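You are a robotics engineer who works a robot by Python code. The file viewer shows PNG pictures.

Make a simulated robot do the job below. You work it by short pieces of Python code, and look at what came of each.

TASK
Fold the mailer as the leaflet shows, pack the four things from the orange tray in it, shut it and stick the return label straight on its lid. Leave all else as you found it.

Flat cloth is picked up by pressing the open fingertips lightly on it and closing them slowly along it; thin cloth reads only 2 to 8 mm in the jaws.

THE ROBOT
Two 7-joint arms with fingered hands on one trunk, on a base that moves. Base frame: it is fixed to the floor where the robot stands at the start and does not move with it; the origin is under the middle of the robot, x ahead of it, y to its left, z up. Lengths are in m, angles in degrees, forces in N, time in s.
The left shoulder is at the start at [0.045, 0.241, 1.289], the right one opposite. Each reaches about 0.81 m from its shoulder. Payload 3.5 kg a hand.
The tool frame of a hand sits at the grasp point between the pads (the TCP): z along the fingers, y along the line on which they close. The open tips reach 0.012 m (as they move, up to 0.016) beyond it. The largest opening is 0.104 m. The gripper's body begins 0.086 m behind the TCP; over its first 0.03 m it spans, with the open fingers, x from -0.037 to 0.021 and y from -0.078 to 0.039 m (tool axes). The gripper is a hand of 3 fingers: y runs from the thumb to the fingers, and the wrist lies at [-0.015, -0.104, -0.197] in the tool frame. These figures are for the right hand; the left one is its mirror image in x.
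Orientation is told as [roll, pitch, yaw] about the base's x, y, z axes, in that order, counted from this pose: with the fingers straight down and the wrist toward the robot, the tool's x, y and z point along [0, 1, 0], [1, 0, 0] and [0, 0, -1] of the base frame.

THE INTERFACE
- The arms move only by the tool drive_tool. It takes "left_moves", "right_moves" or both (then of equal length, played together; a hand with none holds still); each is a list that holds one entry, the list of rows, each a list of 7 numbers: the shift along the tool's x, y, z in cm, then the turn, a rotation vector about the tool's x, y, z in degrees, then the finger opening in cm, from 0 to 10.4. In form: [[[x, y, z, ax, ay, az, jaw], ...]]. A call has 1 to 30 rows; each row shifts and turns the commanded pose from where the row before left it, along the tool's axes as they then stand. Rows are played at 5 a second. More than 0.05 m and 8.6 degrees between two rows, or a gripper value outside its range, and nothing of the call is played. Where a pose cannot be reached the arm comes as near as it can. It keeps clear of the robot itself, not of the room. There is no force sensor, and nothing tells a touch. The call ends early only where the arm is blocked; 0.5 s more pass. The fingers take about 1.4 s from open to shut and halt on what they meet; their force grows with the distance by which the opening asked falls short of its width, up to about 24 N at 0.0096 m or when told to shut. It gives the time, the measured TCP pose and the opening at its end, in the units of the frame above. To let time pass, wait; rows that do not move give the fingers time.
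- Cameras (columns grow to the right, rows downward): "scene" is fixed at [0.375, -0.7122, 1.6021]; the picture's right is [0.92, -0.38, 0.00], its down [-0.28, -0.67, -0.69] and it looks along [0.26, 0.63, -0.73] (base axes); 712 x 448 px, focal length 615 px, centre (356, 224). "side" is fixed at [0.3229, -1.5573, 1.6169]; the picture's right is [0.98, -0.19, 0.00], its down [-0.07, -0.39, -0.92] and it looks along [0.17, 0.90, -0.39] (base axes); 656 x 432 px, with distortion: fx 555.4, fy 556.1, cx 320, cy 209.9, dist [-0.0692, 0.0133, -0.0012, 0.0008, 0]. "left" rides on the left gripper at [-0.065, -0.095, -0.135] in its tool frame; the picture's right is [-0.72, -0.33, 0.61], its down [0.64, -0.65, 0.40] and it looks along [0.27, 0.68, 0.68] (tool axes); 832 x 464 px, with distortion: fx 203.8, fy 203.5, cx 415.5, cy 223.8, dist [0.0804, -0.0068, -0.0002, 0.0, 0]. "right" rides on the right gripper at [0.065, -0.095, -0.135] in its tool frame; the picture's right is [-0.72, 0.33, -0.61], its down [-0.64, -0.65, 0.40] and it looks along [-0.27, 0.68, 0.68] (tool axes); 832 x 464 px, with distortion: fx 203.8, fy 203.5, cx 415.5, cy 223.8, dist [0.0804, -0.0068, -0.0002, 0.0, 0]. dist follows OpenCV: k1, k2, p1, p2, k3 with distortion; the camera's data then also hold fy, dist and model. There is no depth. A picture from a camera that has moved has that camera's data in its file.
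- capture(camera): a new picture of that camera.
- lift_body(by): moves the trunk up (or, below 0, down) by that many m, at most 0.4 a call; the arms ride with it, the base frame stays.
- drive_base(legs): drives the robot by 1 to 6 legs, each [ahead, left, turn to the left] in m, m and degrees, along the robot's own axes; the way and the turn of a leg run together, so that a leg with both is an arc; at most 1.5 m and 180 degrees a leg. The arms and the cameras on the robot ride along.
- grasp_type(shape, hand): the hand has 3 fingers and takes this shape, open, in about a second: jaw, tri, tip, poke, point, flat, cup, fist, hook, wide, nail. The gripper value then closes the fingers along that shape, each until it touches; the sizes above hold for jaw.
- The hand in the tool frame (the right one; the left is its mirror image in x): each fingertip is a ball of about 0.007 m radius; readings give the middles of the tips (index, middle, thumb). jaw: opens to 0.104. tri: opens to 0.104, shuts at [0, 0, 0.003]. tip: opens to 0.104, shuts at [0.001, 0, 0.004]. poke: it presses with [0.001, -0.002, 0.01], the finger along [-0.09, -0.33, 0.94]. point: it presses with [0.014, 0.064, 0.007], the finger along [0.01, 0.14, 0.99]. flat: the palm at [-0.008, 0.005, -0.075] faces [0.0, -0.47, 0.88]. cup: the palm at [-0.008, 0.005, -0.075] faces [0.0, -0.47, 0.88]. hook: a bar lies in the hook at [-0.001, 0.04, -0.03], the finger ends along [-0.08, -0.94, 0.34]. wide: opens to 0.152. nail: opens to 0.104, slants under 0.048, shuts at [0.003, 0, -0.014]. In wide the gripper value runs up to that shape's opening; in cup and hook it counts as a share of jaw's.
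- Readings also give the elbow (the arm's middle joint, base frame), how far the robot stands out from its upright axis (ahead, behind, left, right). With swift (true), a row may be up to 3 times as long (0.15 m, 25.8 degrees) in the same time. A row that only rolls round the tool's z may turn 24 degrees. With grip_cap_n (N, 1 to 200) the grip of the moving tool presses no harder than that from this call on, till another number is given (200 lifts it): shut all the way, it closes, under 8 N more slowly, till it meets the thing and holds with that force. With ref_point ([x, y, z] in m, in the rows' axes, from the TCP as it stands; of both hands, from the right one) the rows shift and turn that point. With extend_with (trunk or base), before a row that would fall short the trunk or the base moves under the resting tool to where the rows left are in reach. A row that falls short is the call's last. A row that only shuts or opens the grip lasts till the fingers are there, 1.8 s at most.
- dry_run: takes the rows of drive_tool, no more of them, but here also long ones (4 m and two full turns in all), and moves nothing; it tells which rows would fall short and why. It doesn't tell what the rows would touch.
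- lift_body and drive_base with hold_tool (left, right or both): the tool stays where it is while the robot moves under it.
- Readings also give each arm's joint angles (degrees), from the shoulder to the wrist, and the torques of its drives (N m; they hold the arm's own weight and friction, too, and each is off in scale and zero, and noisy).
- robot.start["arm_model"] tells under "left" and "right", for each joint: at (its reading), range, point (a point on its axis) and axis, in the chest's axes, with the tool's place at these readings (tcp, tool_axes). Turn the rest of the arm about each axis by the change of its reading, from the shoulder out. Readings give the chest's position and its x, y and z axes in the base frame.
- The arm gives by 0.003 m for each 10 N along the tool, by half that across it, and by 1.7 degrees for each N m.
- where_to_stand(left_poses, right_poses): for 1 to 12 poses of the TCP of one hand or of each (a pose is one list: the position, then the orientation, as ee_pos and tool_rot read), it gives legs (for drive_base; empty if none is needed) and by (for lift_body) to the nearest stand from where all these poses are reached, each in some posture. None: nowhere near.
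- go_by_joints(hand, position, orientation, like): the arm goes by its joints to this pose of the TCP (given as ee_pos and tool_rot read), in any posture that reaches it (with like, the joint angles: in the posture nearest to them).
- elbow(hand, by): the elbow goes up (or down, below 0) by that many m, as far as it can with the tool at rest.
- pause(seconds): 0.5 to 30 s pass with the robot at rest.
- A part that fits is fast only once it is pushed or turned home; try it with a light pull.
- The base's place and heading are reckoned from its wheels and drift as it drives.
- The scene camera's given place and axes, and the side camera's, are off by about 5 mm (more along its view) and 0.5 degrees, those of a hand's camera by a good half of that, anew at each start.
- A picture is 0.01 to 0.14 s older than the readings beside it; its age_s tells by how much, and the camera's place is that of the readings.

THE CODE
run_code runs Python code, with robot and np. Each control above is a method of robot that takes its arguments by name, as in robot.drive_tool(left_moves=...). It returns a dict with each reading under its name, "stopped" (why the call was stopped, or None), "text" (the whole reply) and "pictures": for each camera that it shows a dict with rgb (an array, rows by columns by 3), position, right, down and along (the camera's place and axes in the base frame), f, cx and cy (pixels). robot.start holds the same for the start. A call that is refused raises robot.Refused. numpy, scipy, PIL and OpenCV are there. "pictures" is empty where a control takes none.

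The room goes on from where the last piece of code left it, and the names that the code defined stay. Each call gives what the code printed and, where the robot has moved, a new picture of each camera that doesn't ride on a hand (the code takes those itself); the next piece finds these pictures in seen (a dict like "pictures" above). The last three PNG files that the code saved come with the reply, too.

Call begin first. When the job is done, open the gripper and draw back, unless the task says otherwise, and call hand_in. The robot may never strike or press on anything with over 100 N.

Request:
begin()

```text
The code runs in /workdir/runs/start0.
time_s: 0.0
left_ee_pos: [0.4701, 0.0498, 1.0769]
left_tool_rot: [0.0, 0.1, 0.0]
left_finger_gap: 0.1036
left_shape: jaw
left_fingertips: [[-0.0067, 0.0578, 0.0024], [0.0115, 0.059, 0.0039], [-0.0001, -0.0593, 0.0026]]
left_joint angles: [46.9, 4.1, -40.6, 113.5, 7.7, -115.2, 43.6]
left_joint torques: [9.72, -1.66, 3.03, 2.3, -0.45, 0.35, 0.08]
left_elbow: [0.2681, 0.2418, 1.0824]
right_ee_pos: [0.3393, -0.3973, 1.0418]
right_tool_rot: [0.0, 0.1, 0.1]
right_finger_gap: 0.1039
right_shape: jaw
right_fingertips: [[0.006, 0.0578, 0.003], [-0.0108, 0.0592, 0.0035], [-0.0006, -0.0595, 0.0011]]
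right_joint angles: [-32.4, 59.9, 39.3, 138.3, 56.3, -73.6, 26.8]
right_joint torques: [1.6, 7.47, 5.06, 1.91, -0.05, 0.61, -0.03]
right_elbow: [-0.0168, -0.5089, 1.1659]
trunk travel left (down, up): [-0.385, 0.369]
robot x, y, heading: [0.0022, -0.005, 0.2]
stands out: [0.546, 0.24, 0.314, 0.585]
chest position: [0.0248, 0.0008, 1.2896]
chest axes: [[0.9976, 0.0, -0.0696], [0.0, 1.0, 0.0], [0.0696, 0.0, 0.9976]]
at 0 s; pictures: scene, side
```

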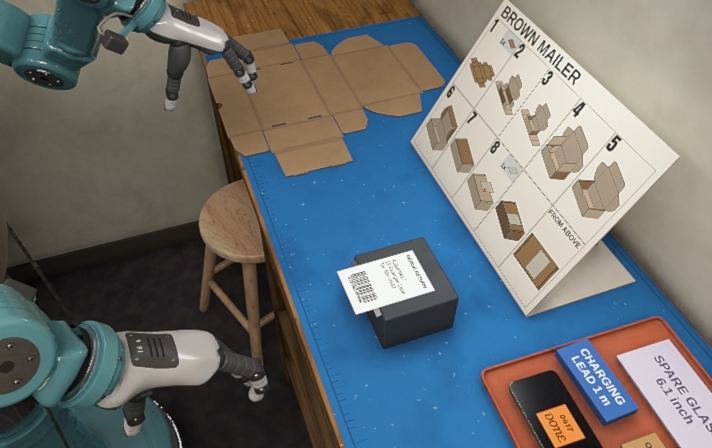

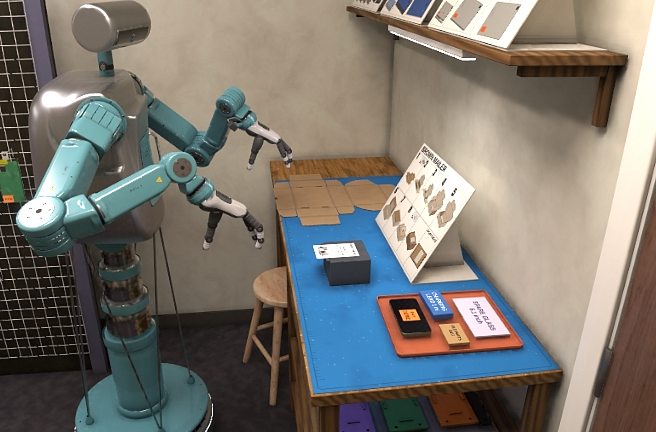

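```python
from PIL import Image
import cv2, json
print(robot.start.keys())
print(robot.start['arm_model'])
P={}
for c in ['scene','side','left','right']:
    r=robot.capture(camera=c)
    P[c]=r['pictures'][c]
    print(c,{k:v for k,v in P[c].items() if k!='rgb'})
im=Image.fromarray(P['scene']['rgb']).crop((400,0,700,330)).resize((1200,1320),Image.LANCZOS);im.save('a.png')
Image.fromarray(P['left']['rgb']).save('b.png');Image.fromarray(P['right']['rgb']).save('c.png')
```

```text
dict_keys(['stopped', 'text', 'time_s', 'left_ee_pos', 'left_tool_rot', 'left_finger_gap', 'left_shape', 'left_fingertips', 'left_joint angles', 'left_joint torques', 'left_elbow', 'right_ee_pos', 'right_tool_rot', 'right_finger_gap', 'right_shape', 'right_fingertips', 'right_joint angles', 'right_joint torques', 'right_elbow', 'trunk travel left (down, up)', 'robot x, y, heading', 'stands out', 'chest position', 'chest axes', 'pictures', 'arm_model'])
{'left': {'at': [46.89, 4.12, -40.64, 113.54, 7.69, -115.17, 43.61], 'range': [[-66.0, 170.0], [-23.0, 147.0], [-147.0, 147.0], [2.0, 144.0], [-164.0, 164.0], [-115.0, 115.0], [-172.0, 172.0]], 'point': [[0.02, 0.1735, 0.0], [0.02, 0.2405, 0.0], [0.0859, 0.247, -0.0617], [0.2555, 0.2435, -0.1906], [0.3003, 0.1824, -0.1356], [0.3411, 0.0642, 0.0065], [0.3772, 0.0642, -0.035]], 'axis': [[0.0, -1.0, 0.0], [0.6834, 0.0, 0.7301], [-0.7282, -0.0719, 0.6816], [-0.4053, -0.7569, -0.5128], [-0.2159, 0.6243, -0.7508], [-0.5205, -0.7241, -0.4524], [-0.6558, -0.0002, 0.7549]], 'slides': [False, False, False, False, False, False, False], 'tcp': [0.459, 0.0491, -0.183], 'tool_axes': [[-0.0002, 1.0, 0.0001], [0.9976, 0.0002, 0.0695], [0.0695, 0.0001, -0.9976]]}, 'right': {'at': [-32.44, 59.85, 39.3, 138.3, 56.31, -73.58, 26.83], 'range': [[-66.0, 170.0], [-23.0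, 147.0], [-147.0, 147.0], [2.0, 144.0], [-164.0, 164.0], [-115.0, 115.0], [-172.0, 172.0]], 'point': [[0.02, -0.1735, 0.0], [0.02, -0.2405, 0.0], [-0.0044, -0.3188, -0.0384], [-0.0341, -0.5105, -0.1265], [0.0552, -0.4951, -0.1026], [0.2125, -0.413, -0.0368], [0.2486, -0.413, -0.0783]], 'axis': [[0.0, -1.0, 0.0], [-0.8439, 0.0, 0.5364], [-0.2694, -0.8647, -0.4239], [-0.1755, -0.3887, 0.9045], [0.8311, 0.434, 0.3478], [0.3417, -0.8919, 0.2963], [0.6558, 0.0004, -0.7549]], 'slides': [False, False, False, False, False, False, False], 'tcp': [0.3303, -0.3978, -0.2263], 'tool_axes': [[-0.0011, 1.0, -0.0003], [0.9976, 0.0011, 0.0694], [0.0694, -0.0003, -0.9976]]}}
scene {'position': array([ 0.375 , -0.7122,  1.6021]), 'right': array([ 0.9234, -0.3837,  0.    ]), 'down': array([-0.2789, -0.6712, -0.6868]), 'along': array([ 0.2636,  0.6342, -0.7268]), 'f': 615.4, 'cx': 356.0, 'cy': 224.0, 'age_s': 0.111}
side {'position': array([ 0.3229, -1.5573,  1.6169]), 'right': array([ 0.9823, -0.1872,  0.    ]), 'down': array([-0.0736, -0.3864, -0.9194]), 'along': array([ 0.1721,  0.9031, -0.3933]), 'f': 555.4, 'cx': 320.0, 'cy': 209.9, 'fy': 556.1, 'dist': array([-0.0692,  0.0133, -0.0012,  0.0008,  0.    ]), 'model': 'radial', 'age_s': 0.107}
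left {'position': array([ 0.3744, -0.0148,  1.2105]), 'right': array([-0.3257, -0.7196, -0.6133]), 'down': array([-0.6525,  0.6405, -0.405 ]), 'along': array([ 0.6842,  0.2683, -0.6782]), 'f': 203.8, 'cx': 415.5, 'cy': 223.8, 'fy': 203.5, 'dist': array([ 0.0804, -0.0068, -0.0002,  0.    ,  0.    ]), 'model': 'radial', 'age_s': 0.017}
right {'position': array([ 0.2443, -0.3341,  1.1762]), 'right': array([ 0.3272, -0.7184,  0.6139]), 'down': array([-0.6522, -0.6418, -0.4034]), 'along': array([ 0.6838, -0.2683, -0.6785]), 'f': 203.8, 'cx': 415.5, 'cy': 223.8, 'fy': 203.5, 'dist': array([ 0.0804, -0.0068, -0.0002,  0.    ,  0.    ]), 'model': 'radial', 'age_s': 0.021}
at 0 s; pictures: a.png, b.png, c.png
```

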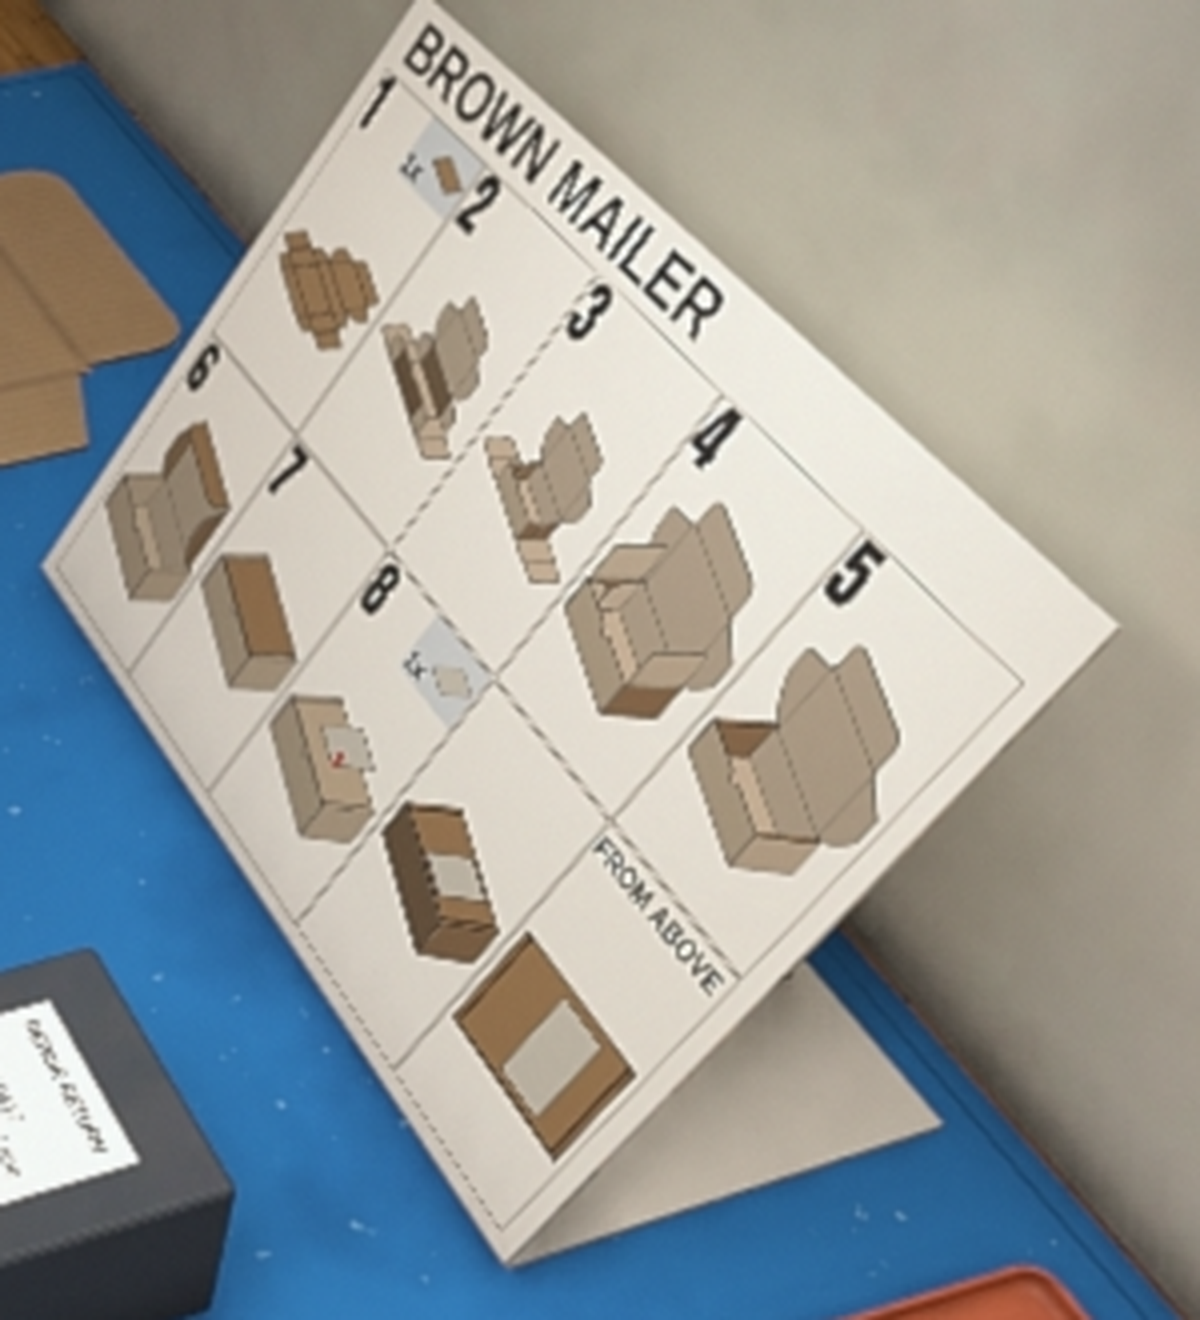

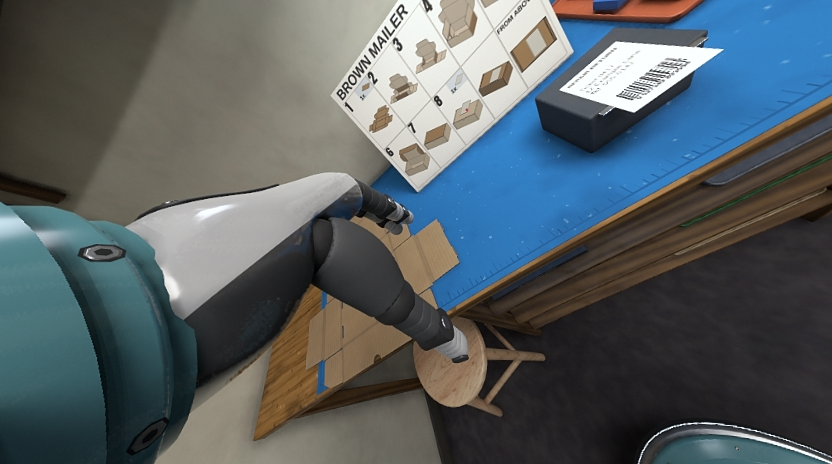

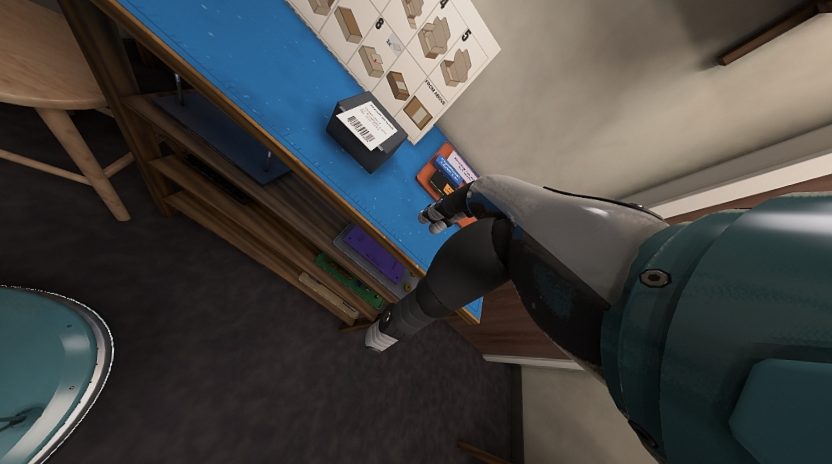

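```python
src='''
import numpy as np, cv2
from PIL import Image, ImageDraw
from scipy.spatial.transform import Rotation as Rot
R0=np.array([[0,1,0],[1,0,0],[0,0,-1.]]).T
def rpy2R(r): return Rot.from_euler('xyz',r,degrees=True).as_matrix()@R0
def R2rpy(R): return Rot.from_matrix(R@R0.T).as_euler('xyz',degrees=True)
def Kd(c):
    K=np.array([[c['f'],0,c['cx']],[0,c.get('fy',c['f']),c['cy']],[0,0,1.]])
    return K,np.array(c.get('dist',np.zeros(5)),float)
def Rc(c): return np.array([c['right'],c['down'],c['along']])
def ray(c,uv):
    K,d=Kd(c)
    p=cv2.undistortPointsIter(np.array(uv,float).reshape(-1,1,2),K,d,None,None,(3,100,1e-9)).reshape(-1,2)
    v=np.c_[p,np.ones(len(p))]@Rc(c)
    v/=np.linalg.norm(v,axis=1)[:,None]
    return v[0] if np.ndim(uv)==1 else v
def onz(c,uv,z):
    v=ray(c,uv);o=np.array(c['position'])
    t=(z-o[2])/v[...,2]
    return o+v*np.asarray(t)[...,None]
def onplane(c,uv,p0,n):
    v=ray(c,uv);o=np.array(c['position']);n=np.array(n,float)
    t=((np.array(p0)-o)@n)/(v@n)
    return o+v*np.asarray(t)[...,None]
def proj(c,X):
    K,d=Kd(c);X=np.array(X,float)
    Y=(X.reshape(-1,3)-c['position'])@Rc(c).T
    p,_=cv2.projectPoints(Y,np.zeros(3),np.zeros(3),K,d)
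    p=p.reshape(-1,2)
    return p[0] if X.ndim==1 else p
def tri(obs):
    A=np.zeros((3,3));b=np.zeros(3)
    for c,uv in obs:
        v=ray(c,uv);M=np.eye(3)-np.outer(v,v);A+=M;b+=M@c['position']
    X=np.linalg.solve(A,b)
    return X,[np.round(proj(c,X)-uv,1) for c,uv in obs]
def crop(c,box,s,name=None,grid=None,pts=None):
    rgb=c['rgb'] if isinstance(c,dict) else c
    im=Image.fromarray(rgb).crop(box);im=im.resize((int(im.width*s),int(im.height*s)),Image.BICUBIC)
    d=ImageDraw.Draw(im)
    if grid:
        for x in range((box[0]//grid+1)*grid,box[2],grid):
            X=(x+.5-box[0])*s;d.line([X,0,X,8],fill=(255,255,0));d.text((X+2,8),str(x),fill=(255,255,0))
            for y in range((box[1]//grid+1)*grid,box[3],grid):
                Y=(y+.5-box[1])*s;d.ellipse([X-1,Y-1,X+1,Y+1],fill=(255,255,0))
        for y in range((box[1]//grid+1)*grid,box[3],grid):
            Y=(y+.5-box[1])*s;d.line([0,Y,8,Y],fill=(255,255,0));d.text((10,Y-5),str(y),fill=(255,255,0))
    if pts is not None:
        for p in np.array(pts).reshape(-1,2):
            X,Y=(p[0]+.5-box[0])*s,(p[1]+.5-box[1])*s;d.ellipse([X-3,Y-3,X+3,Y+3],outline=(255,0,0))
    if name: im.save(name)
    return im
def ortho(c,z,xr,yr,res=0.0005,name=None,grid=0.02):
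    # picture up = +x, picture left = +y
    xs=np.arange(xr[1],xr[0],-res);ys=np.arange(yr[1],yr[0],-res)
    Y,X=np.meshgrid(ys,xs)
    Pts=np.stack([X,Y,np.full_like(X,z)],-1).reshape(-1,3)
    im=sample(c,Pts).reshape(len(xs),len(ys),3)
    im=Image.fromarray(im);d=ImageDraw.Draw(im)
    if grid:
        gx=np.arange(np.ceil(xr[0]/grid),xr[1]/grid)*grid;gy=np.arange(np.ceil(yr[0]/grid),yr[1]/grid)*grid
        for x in gx:
            v=(xr[1]-x)/res;d.text((2,v-5),'%.2f'%x,fill=(255,255,0))
            for y in gy:
                u=(yr[1]-y)/res;d.ellipse([u-1,v-1,u+1,v+1],fill=(255,255,0))
        for y in gy:
            u=(yr[1]-y)/res;d.text((u-10,2),'%.2f'%y,fill=(255,255,0))
    if name: im.save(name)
    return im
def sample(c,Pts):
    K,dd=Kd(c)
    Q=(Pts-c['position'])@Rc(c).T
    ok=Q[:,2]>0.01
    x=Q[:,0]/np.maximum(Q[:,2],.01);y=Q[:,1]/np.maximum(Q[:,2],.01);r2=x*x+y*y
    ok&=r2<6
    f=1+dd[0]*r2+dd[1]*r2*r2
    u=K[0,0]*(x*f+2*dd[2]*x*y+dd[3]*(r2+2*x*x))+K[0,2];v=K[1,1]*(y*f+dd[2]*(r2+2*y*y)+2*dd[3]*x*y)+K[1,2]
    u[~ok]=-10;v[~ok]=-10
    n=len(u);W=1000;pad=(-n)%W
    u=np.r_[u,np.zeros(pad)].astype(np.float32).reshape(-1,W);v=np.r_[v,np.zeros(pad)].astype(np.float32).reshape(-1,W)
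    return cv2.remap(c['rgb'],u,v,cv2.INTER_CUBIC).reshape(-1,3)[:n]
def virt(c,target,fov=50,size=(1000,800),name=None,up=(0,0,1)):
    o=np.array(c['position']);a=np.array(target)-o;a/=np.linalg.norm(a)
    r=np.cross(a,up);r/=np.linalg.norm(r);d=np.cross(a,r)
    f=size[0]/2/np.tan(np.radians(fov/2))
    U,V=np.meshgrid(np.arange(size[0])-size[0]/2,np.arange(size[1])-size[1]/2)
    D=a+U[...,None]/f*r+V[...,None]/f*d
    im=sample(c,o+D.reshape(-1,3)).reshape(size[1],size[0],3)
    v=dict(rgb=im,position=o,right=r,down=d,along=a,f=f,cx=size[0]/2,cy=size[1]/2)
    if name: Image.fromarray(im).save(name)
    return v
'''
open('h.py','w').write(src);exec(src)
np.set_printoptions(precision=4,suppress=True,linewidth=160)
crop(P['scene'],(190,10,470,200),5,'a.png',grid=20)
crop(P['side'],(250,140,580,410),4,'b.png',grid=20)
print(tri([(P['scene'],(527,315)),(P['side'],(410,282))]))
print(tri([(P['scene'],(635,281)),(P['side'],(478,279))]))
```

```text
(array([ 0.8085, -0.3227,  0.8479]), [array([-1.3,  0.8]), array([ 0.7, -0.4])])
(array([ 1.0061, -0.3283,  0.8385]), [array([-1.3,  0.9]), array([ 0.7, -0.5])])
at 0 s; pictures: a.png, b.png
```

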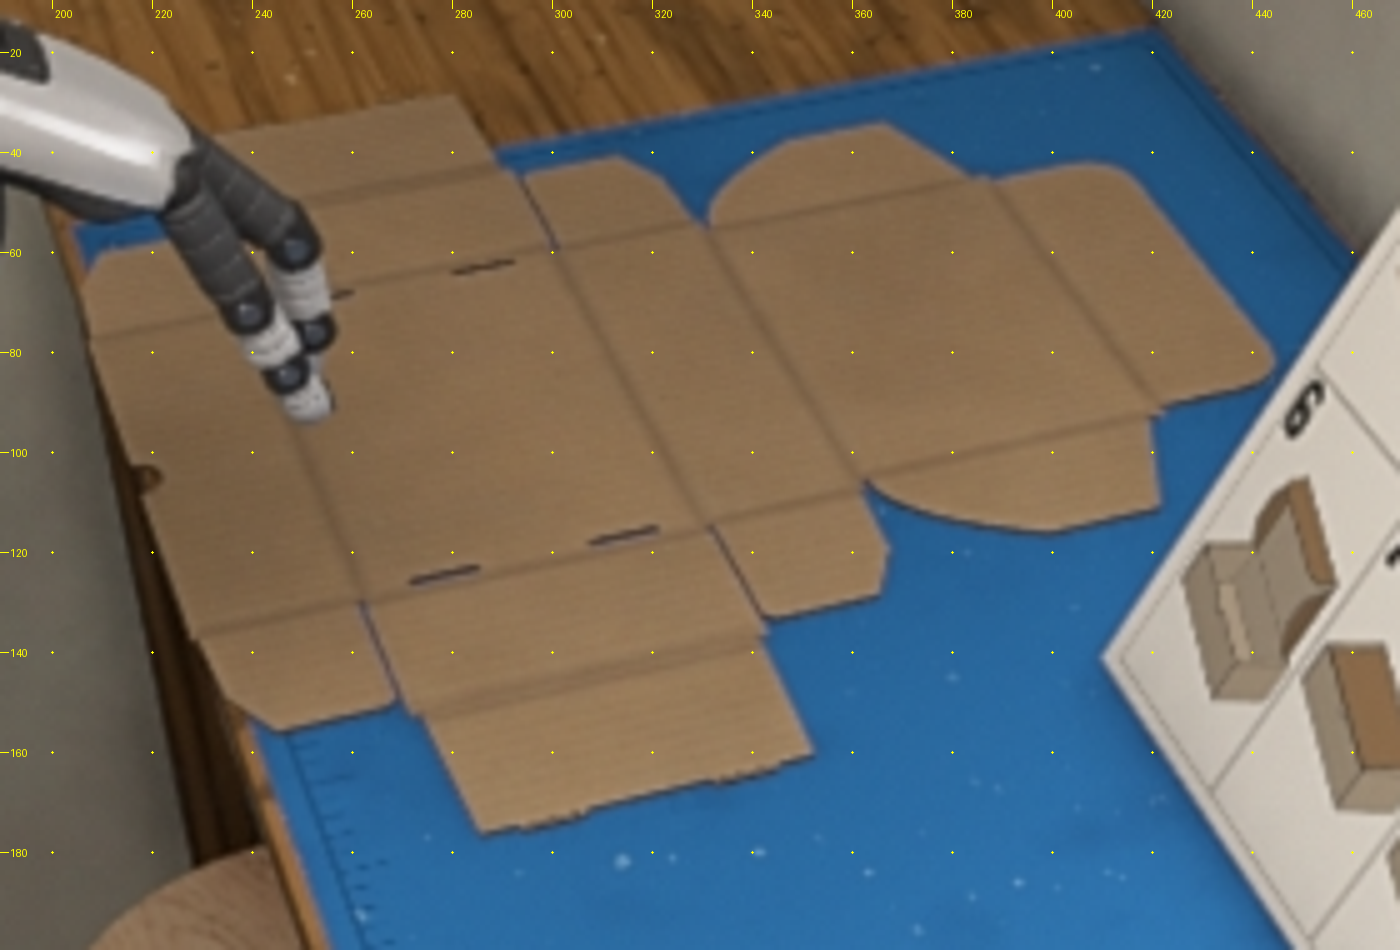

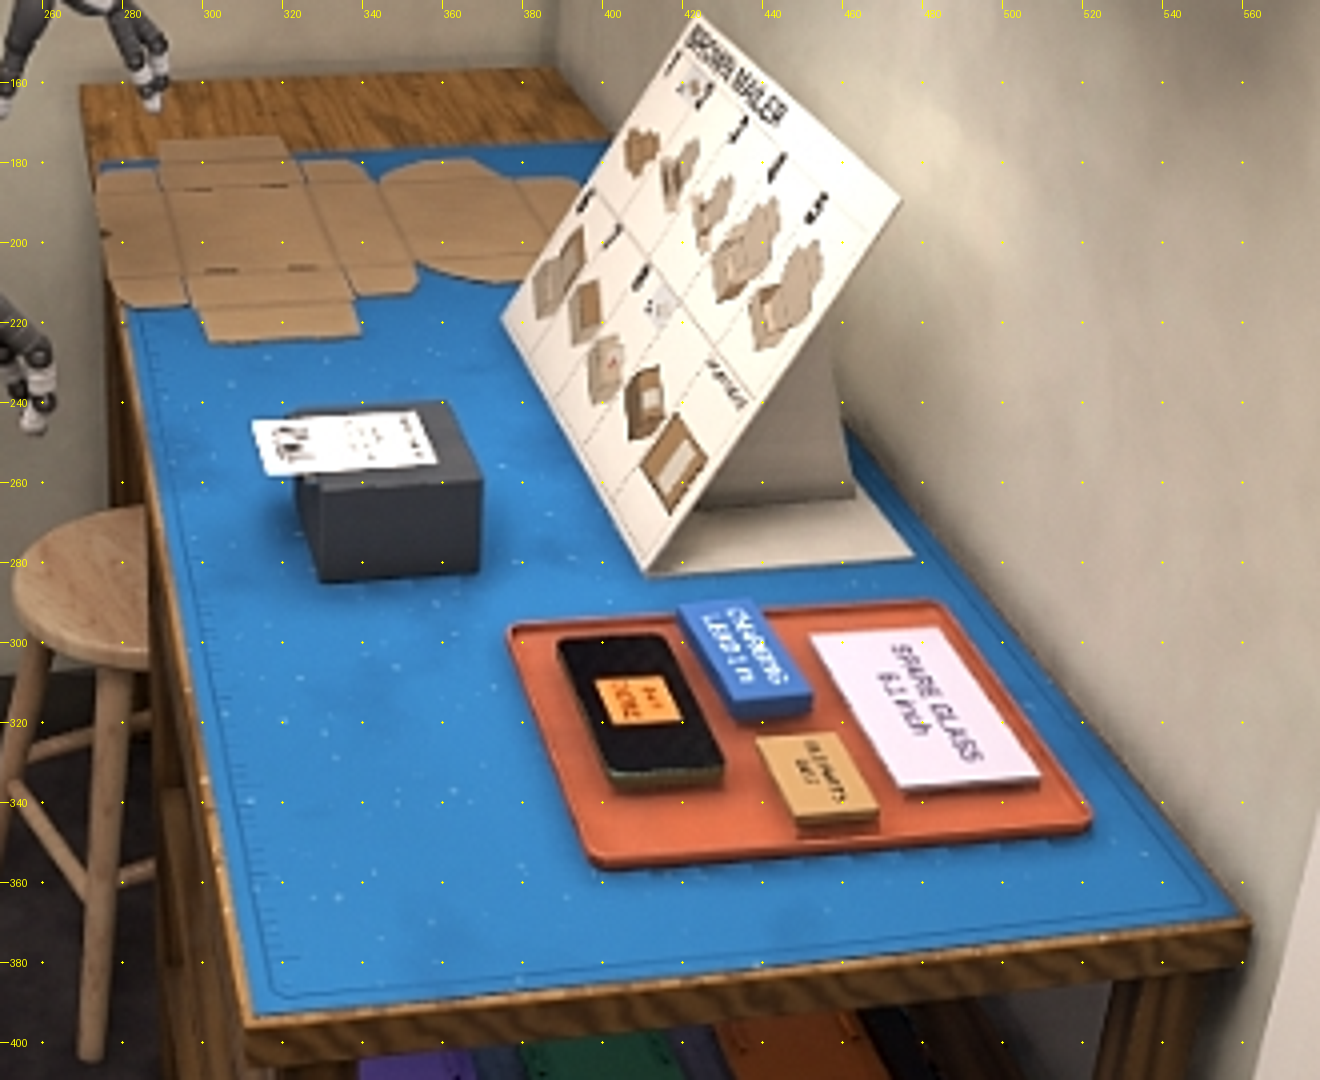

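```python
S,D=P['scene'],P['side']
for a,b in [((285.5,176),(301.5,224.5)),((352,160),(339,222.5)),((280,28),(319,173.5)),((410,141),(374,219)),((278,124.5),(305,206.7)),((314,116.5),(324.5,206))]:
    print(tri([(S,a),(D,b)]))
ortho(S,0.845,(0.42,1.08),(-0.05,0.65),0.0006,'a.png',0.05)
ortho(D,0.845,(0.40,1.10),(-0.8,0.7),0.001,'b.png',0.1)
ortho(P['left'],0.845,(0.40,1.10),(-0.8,0.7),0.001,'c.png',0.1)
```

```text
(array([0.5781, 0.1134, 0.8413]), [array([ 0.1, -0.1]), array([-0.1, -0. ])])
(array([0.7068, 0.1086, 0.8403]), [array([-0.5,  0.3]), array([ 0.3, -0.1])])
(array([0.7427, 0.6689, 0.8184]), [array([ 0., -0.]), array([-0., -0.])])
(array([0.8329, 0.1187, 0.8388]), [array([-0.8,  0.5]), array([ 0.5, -0.3])])
(array([0.6146, 0.2709, 0.8374]), [array([ 0.7, -0.3]), array([-0.4,  0.1])])
(array([0.6887, 0.2695, 0.8357]), [array([-0.4,  0.2]), array([ 0.3, -0.1])])
at 0 s; pictures: a.png, b.png, c.png
```

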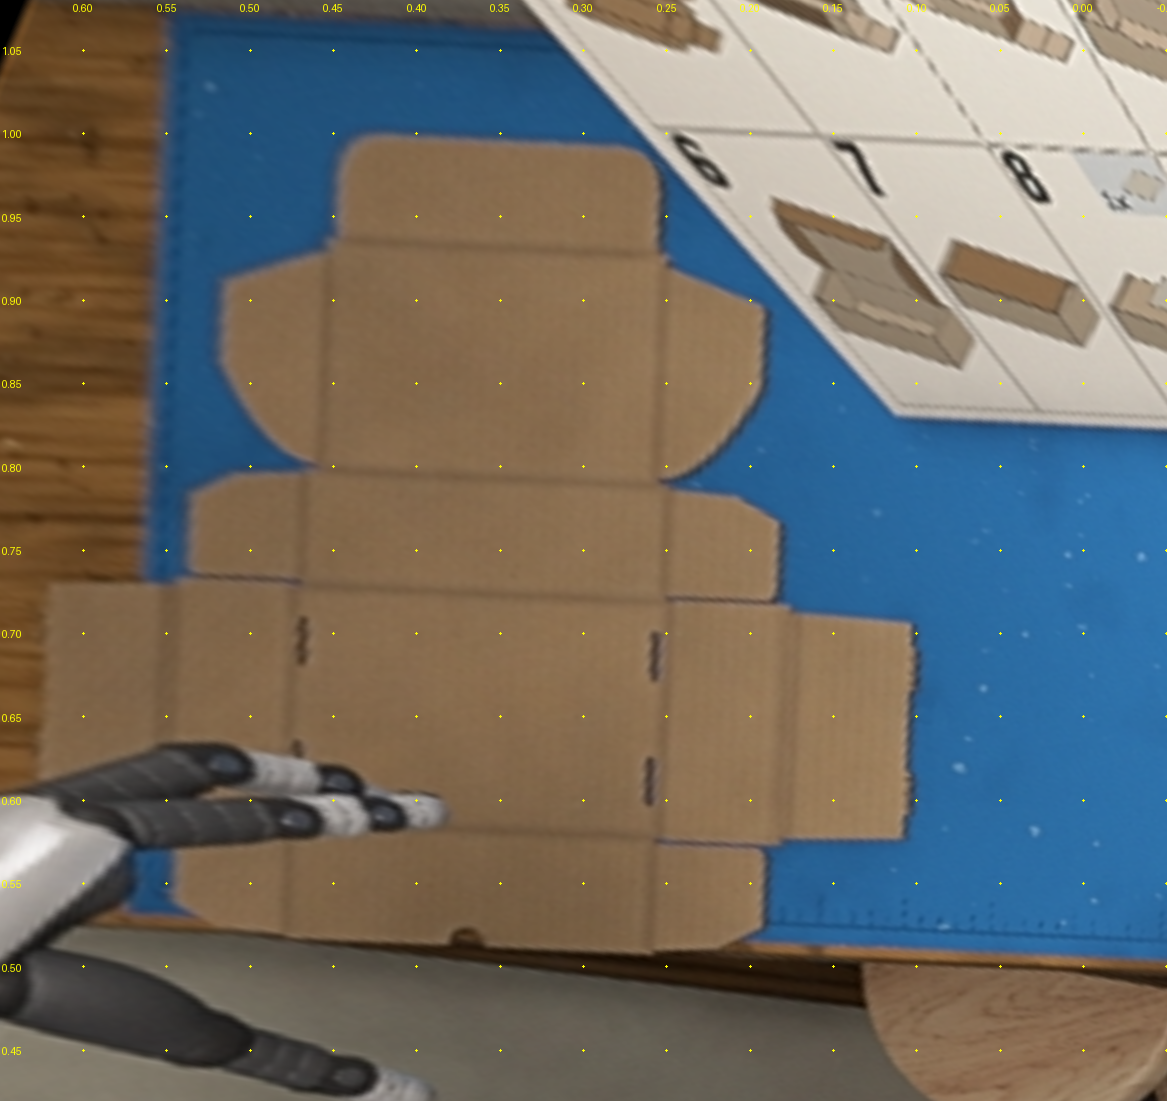

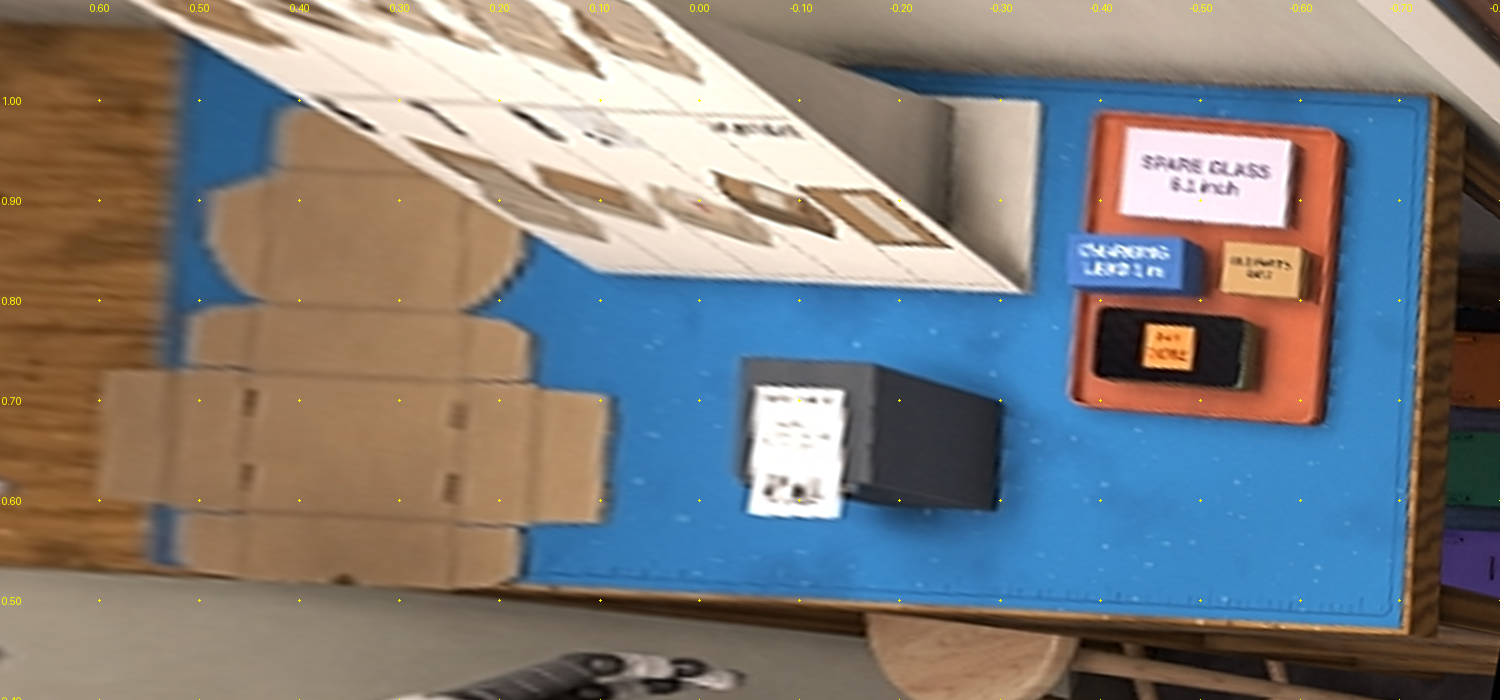

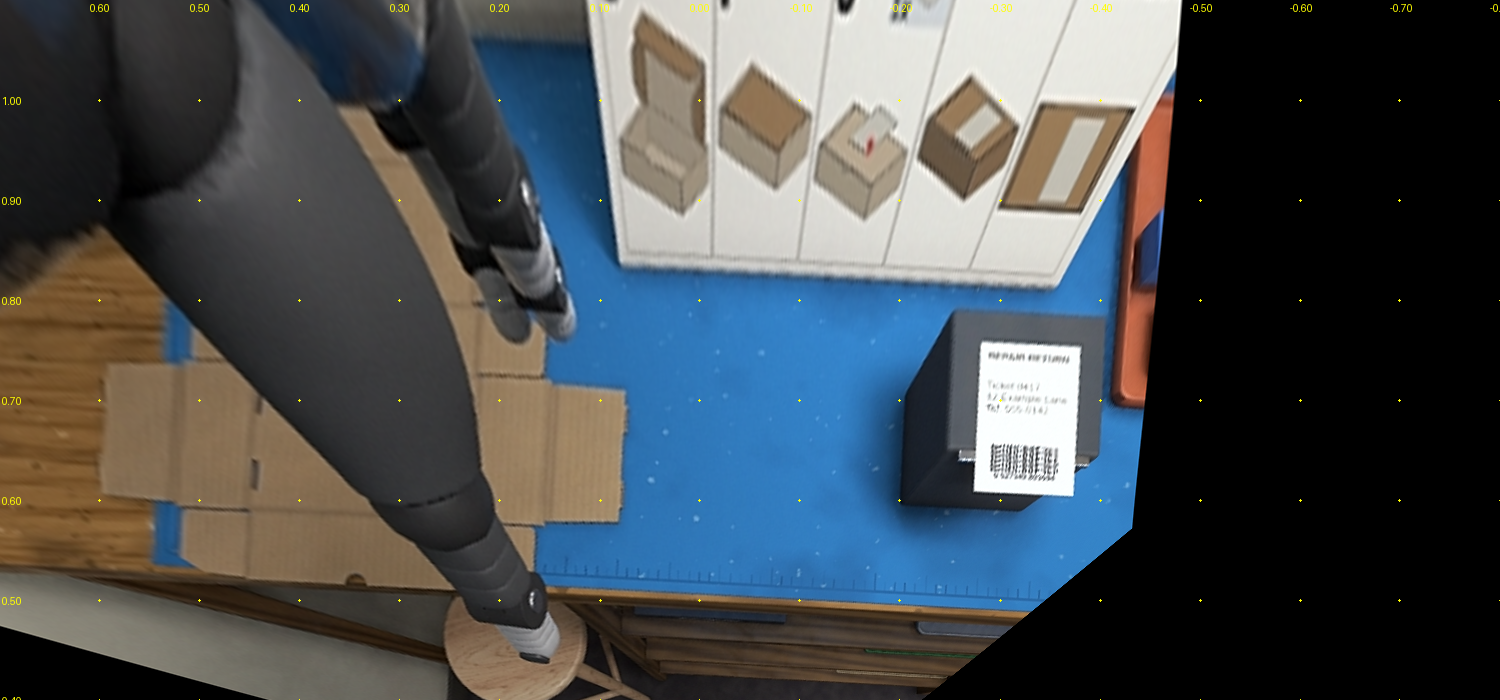

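```python
L=P['left']
A,_=tri([(S,(410,141)),(D,(374,219)),(L,(417,192))]);print(A,_)
B,_=tri([(S,(527,315)),(D,(410,282)),(L,(574,54))]);print(B,_)
C,_=tri([(S,(679.5,156)),(D,(474.5,189.5)),(P['right'],(502,49))]);print(C,_)
def leaf(c,name,res=0.0003,rng=(-0.01,0.46,-0.01,0.33)):
    u=(B-A)/np.linalg.norm(B-A);v=(C-B)-((C-B)@u)*u;v/=np.linalg.norm(v)
    U,V=np.meshgrid(np.arange(rng[0],rng[1],res),np.arange(rng[3],rng[2],-res))
    im=sample(c,(A+U[...,None]*u+V[...,None]*v).reshape(-1,3)).reshape(*U.shape,3)
    Image.fromarray(im).save(name)
leaf(S,'a.png');leaf(L,'b.png')
```

```text
[0.818  0.0812 0.8616] [array([1.6, 4.6]), array([-0.5, -1.7]), array([-1.3,  0.6])]
[ 0.798  -0.337   0.8595] [array([-0.3,  6. ]), array([-0.9, -1.1]), array([-4.4,  0.3])]
[ 0.9483 -0.3481  1.1201] [array([4. , 6.5]), array([-0.7, -2.1]), array([-1.3, -1.8])]
at 0 s; pictures: a.png, b.png
```

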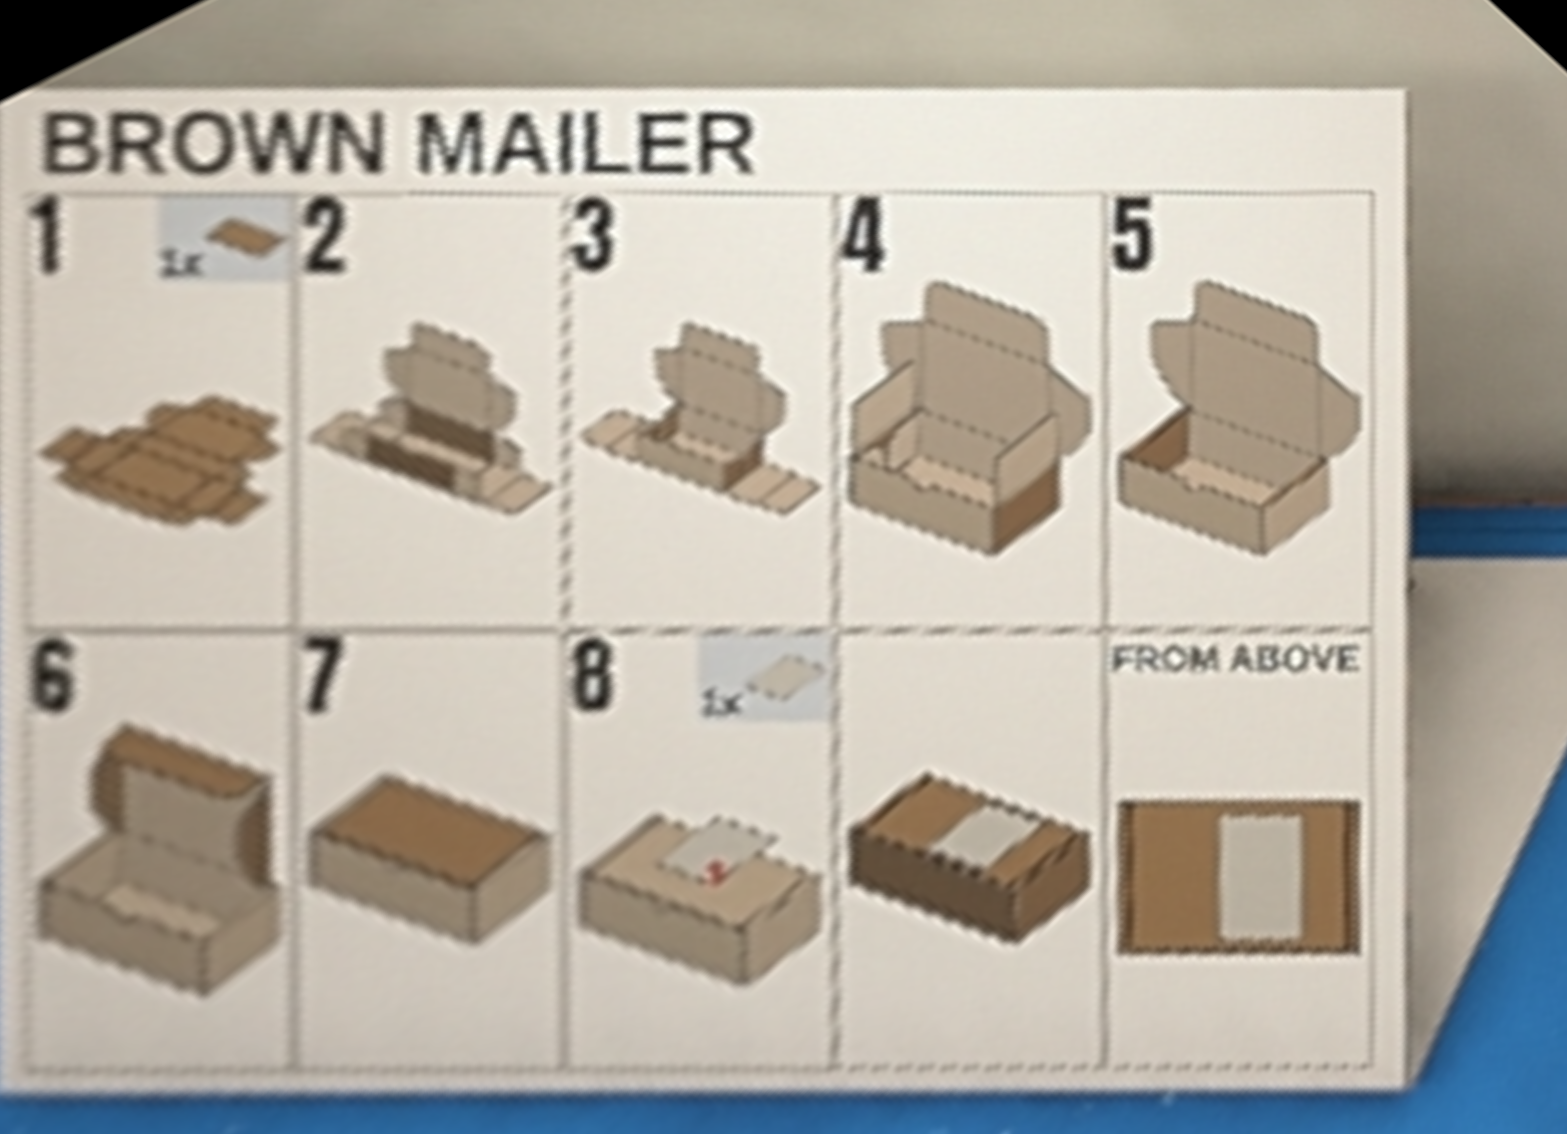

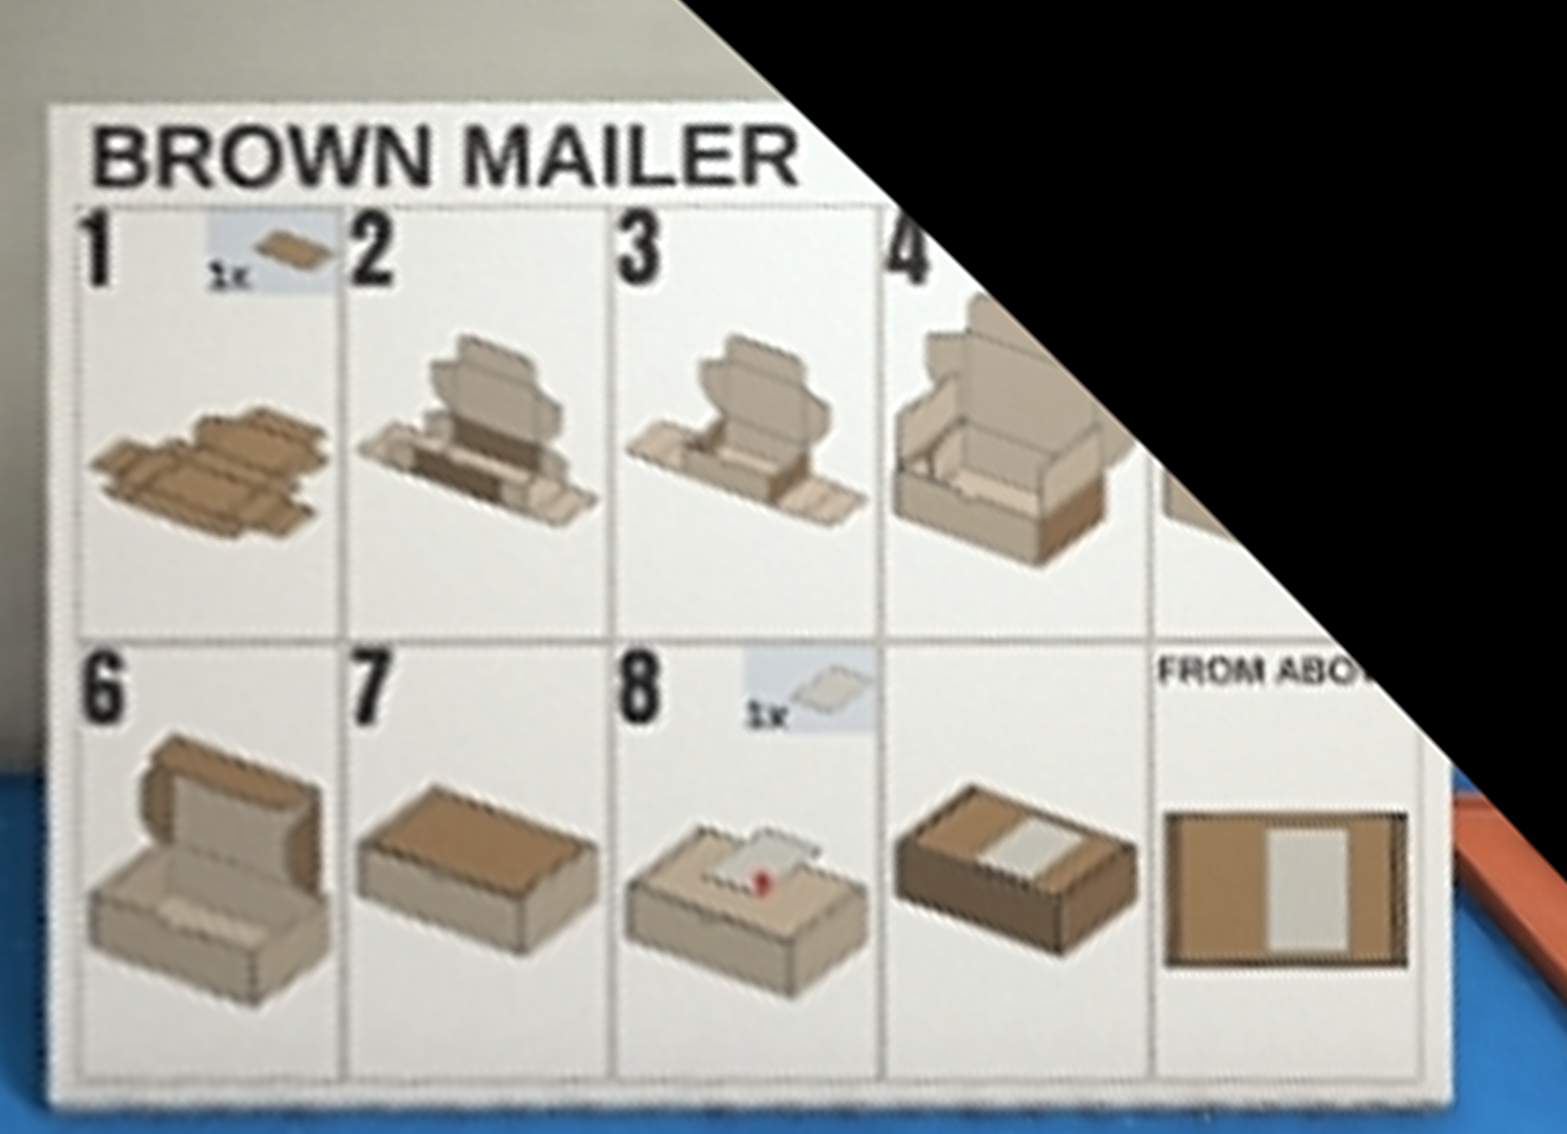

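```python
crop(S,(150,150,330,400),4,'a.png',grid=20)
crop(D,(60,240,330,432),4,'b.png',grid=20)
crop(L,(380,280,832,464),3,'c.png',grid=20)
print(robot.start['text'])
```

```text
time_s: 0.0
left_ee_pos: [0.4701, 0.0498, 1.0769]
left_tool_rot: [0.0, 0.1, 0.0]
left_finger_gap: 0.1036
left_shape: jaw
left_fingertips: [[-0.0067, 0.0578, 0.0024], [0.0115, 0.059, 0.0039], [-0.0001, -0.0593, 0.0026]]
left_joint angles: [46.9, 4.1, -40.6, 113.5, 7.7, -115.2, 43.6]
left_joint torques: [9.72, -1.66, 3.03, 2.3, -0.45, 0.35, 0.08]
left_elbow: [0.2681, 0.2418, 1.0824]
right_ee_pos: [0.3393, -0.3973, 1.0418]
right_tool_rot: [0.0, 0.1, 0.1]
right_finger_gap: 0.1039
right_shape: jaw
right_fingertips: [[0.006, 0.0578, 0.003], [-0.0108, 0.0592, 0.0035], [-0.0006, -0.0595, 0.0011]]
right_joint angles: [-32.4, 59.9, 39.3, 138.3, 56.3, -73.6, 26.8]
right_joint torques: [1.6, 7.47, 5.06, 1.91, -0.05, 0.61, -0.03]
right_elbow: [-0.0168, -0.5089, 1.1659]
trunk travel left (down, up): [-0.385, 0.369]
robot x, y, heading: [0.0022, -0.005, 0.2]
stands out: [0.546, 0.24, 0.314, 0.585]
chest position: [0.0248, 0.0008, 1.2896]
chest axes: [[0.9976, 0.0, -0.0696], [0.0, 1.0, 0.0], [0.0696, 0.0, 0.9976]]
at 0 s; pictures: a.png, b.png, c.png
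```

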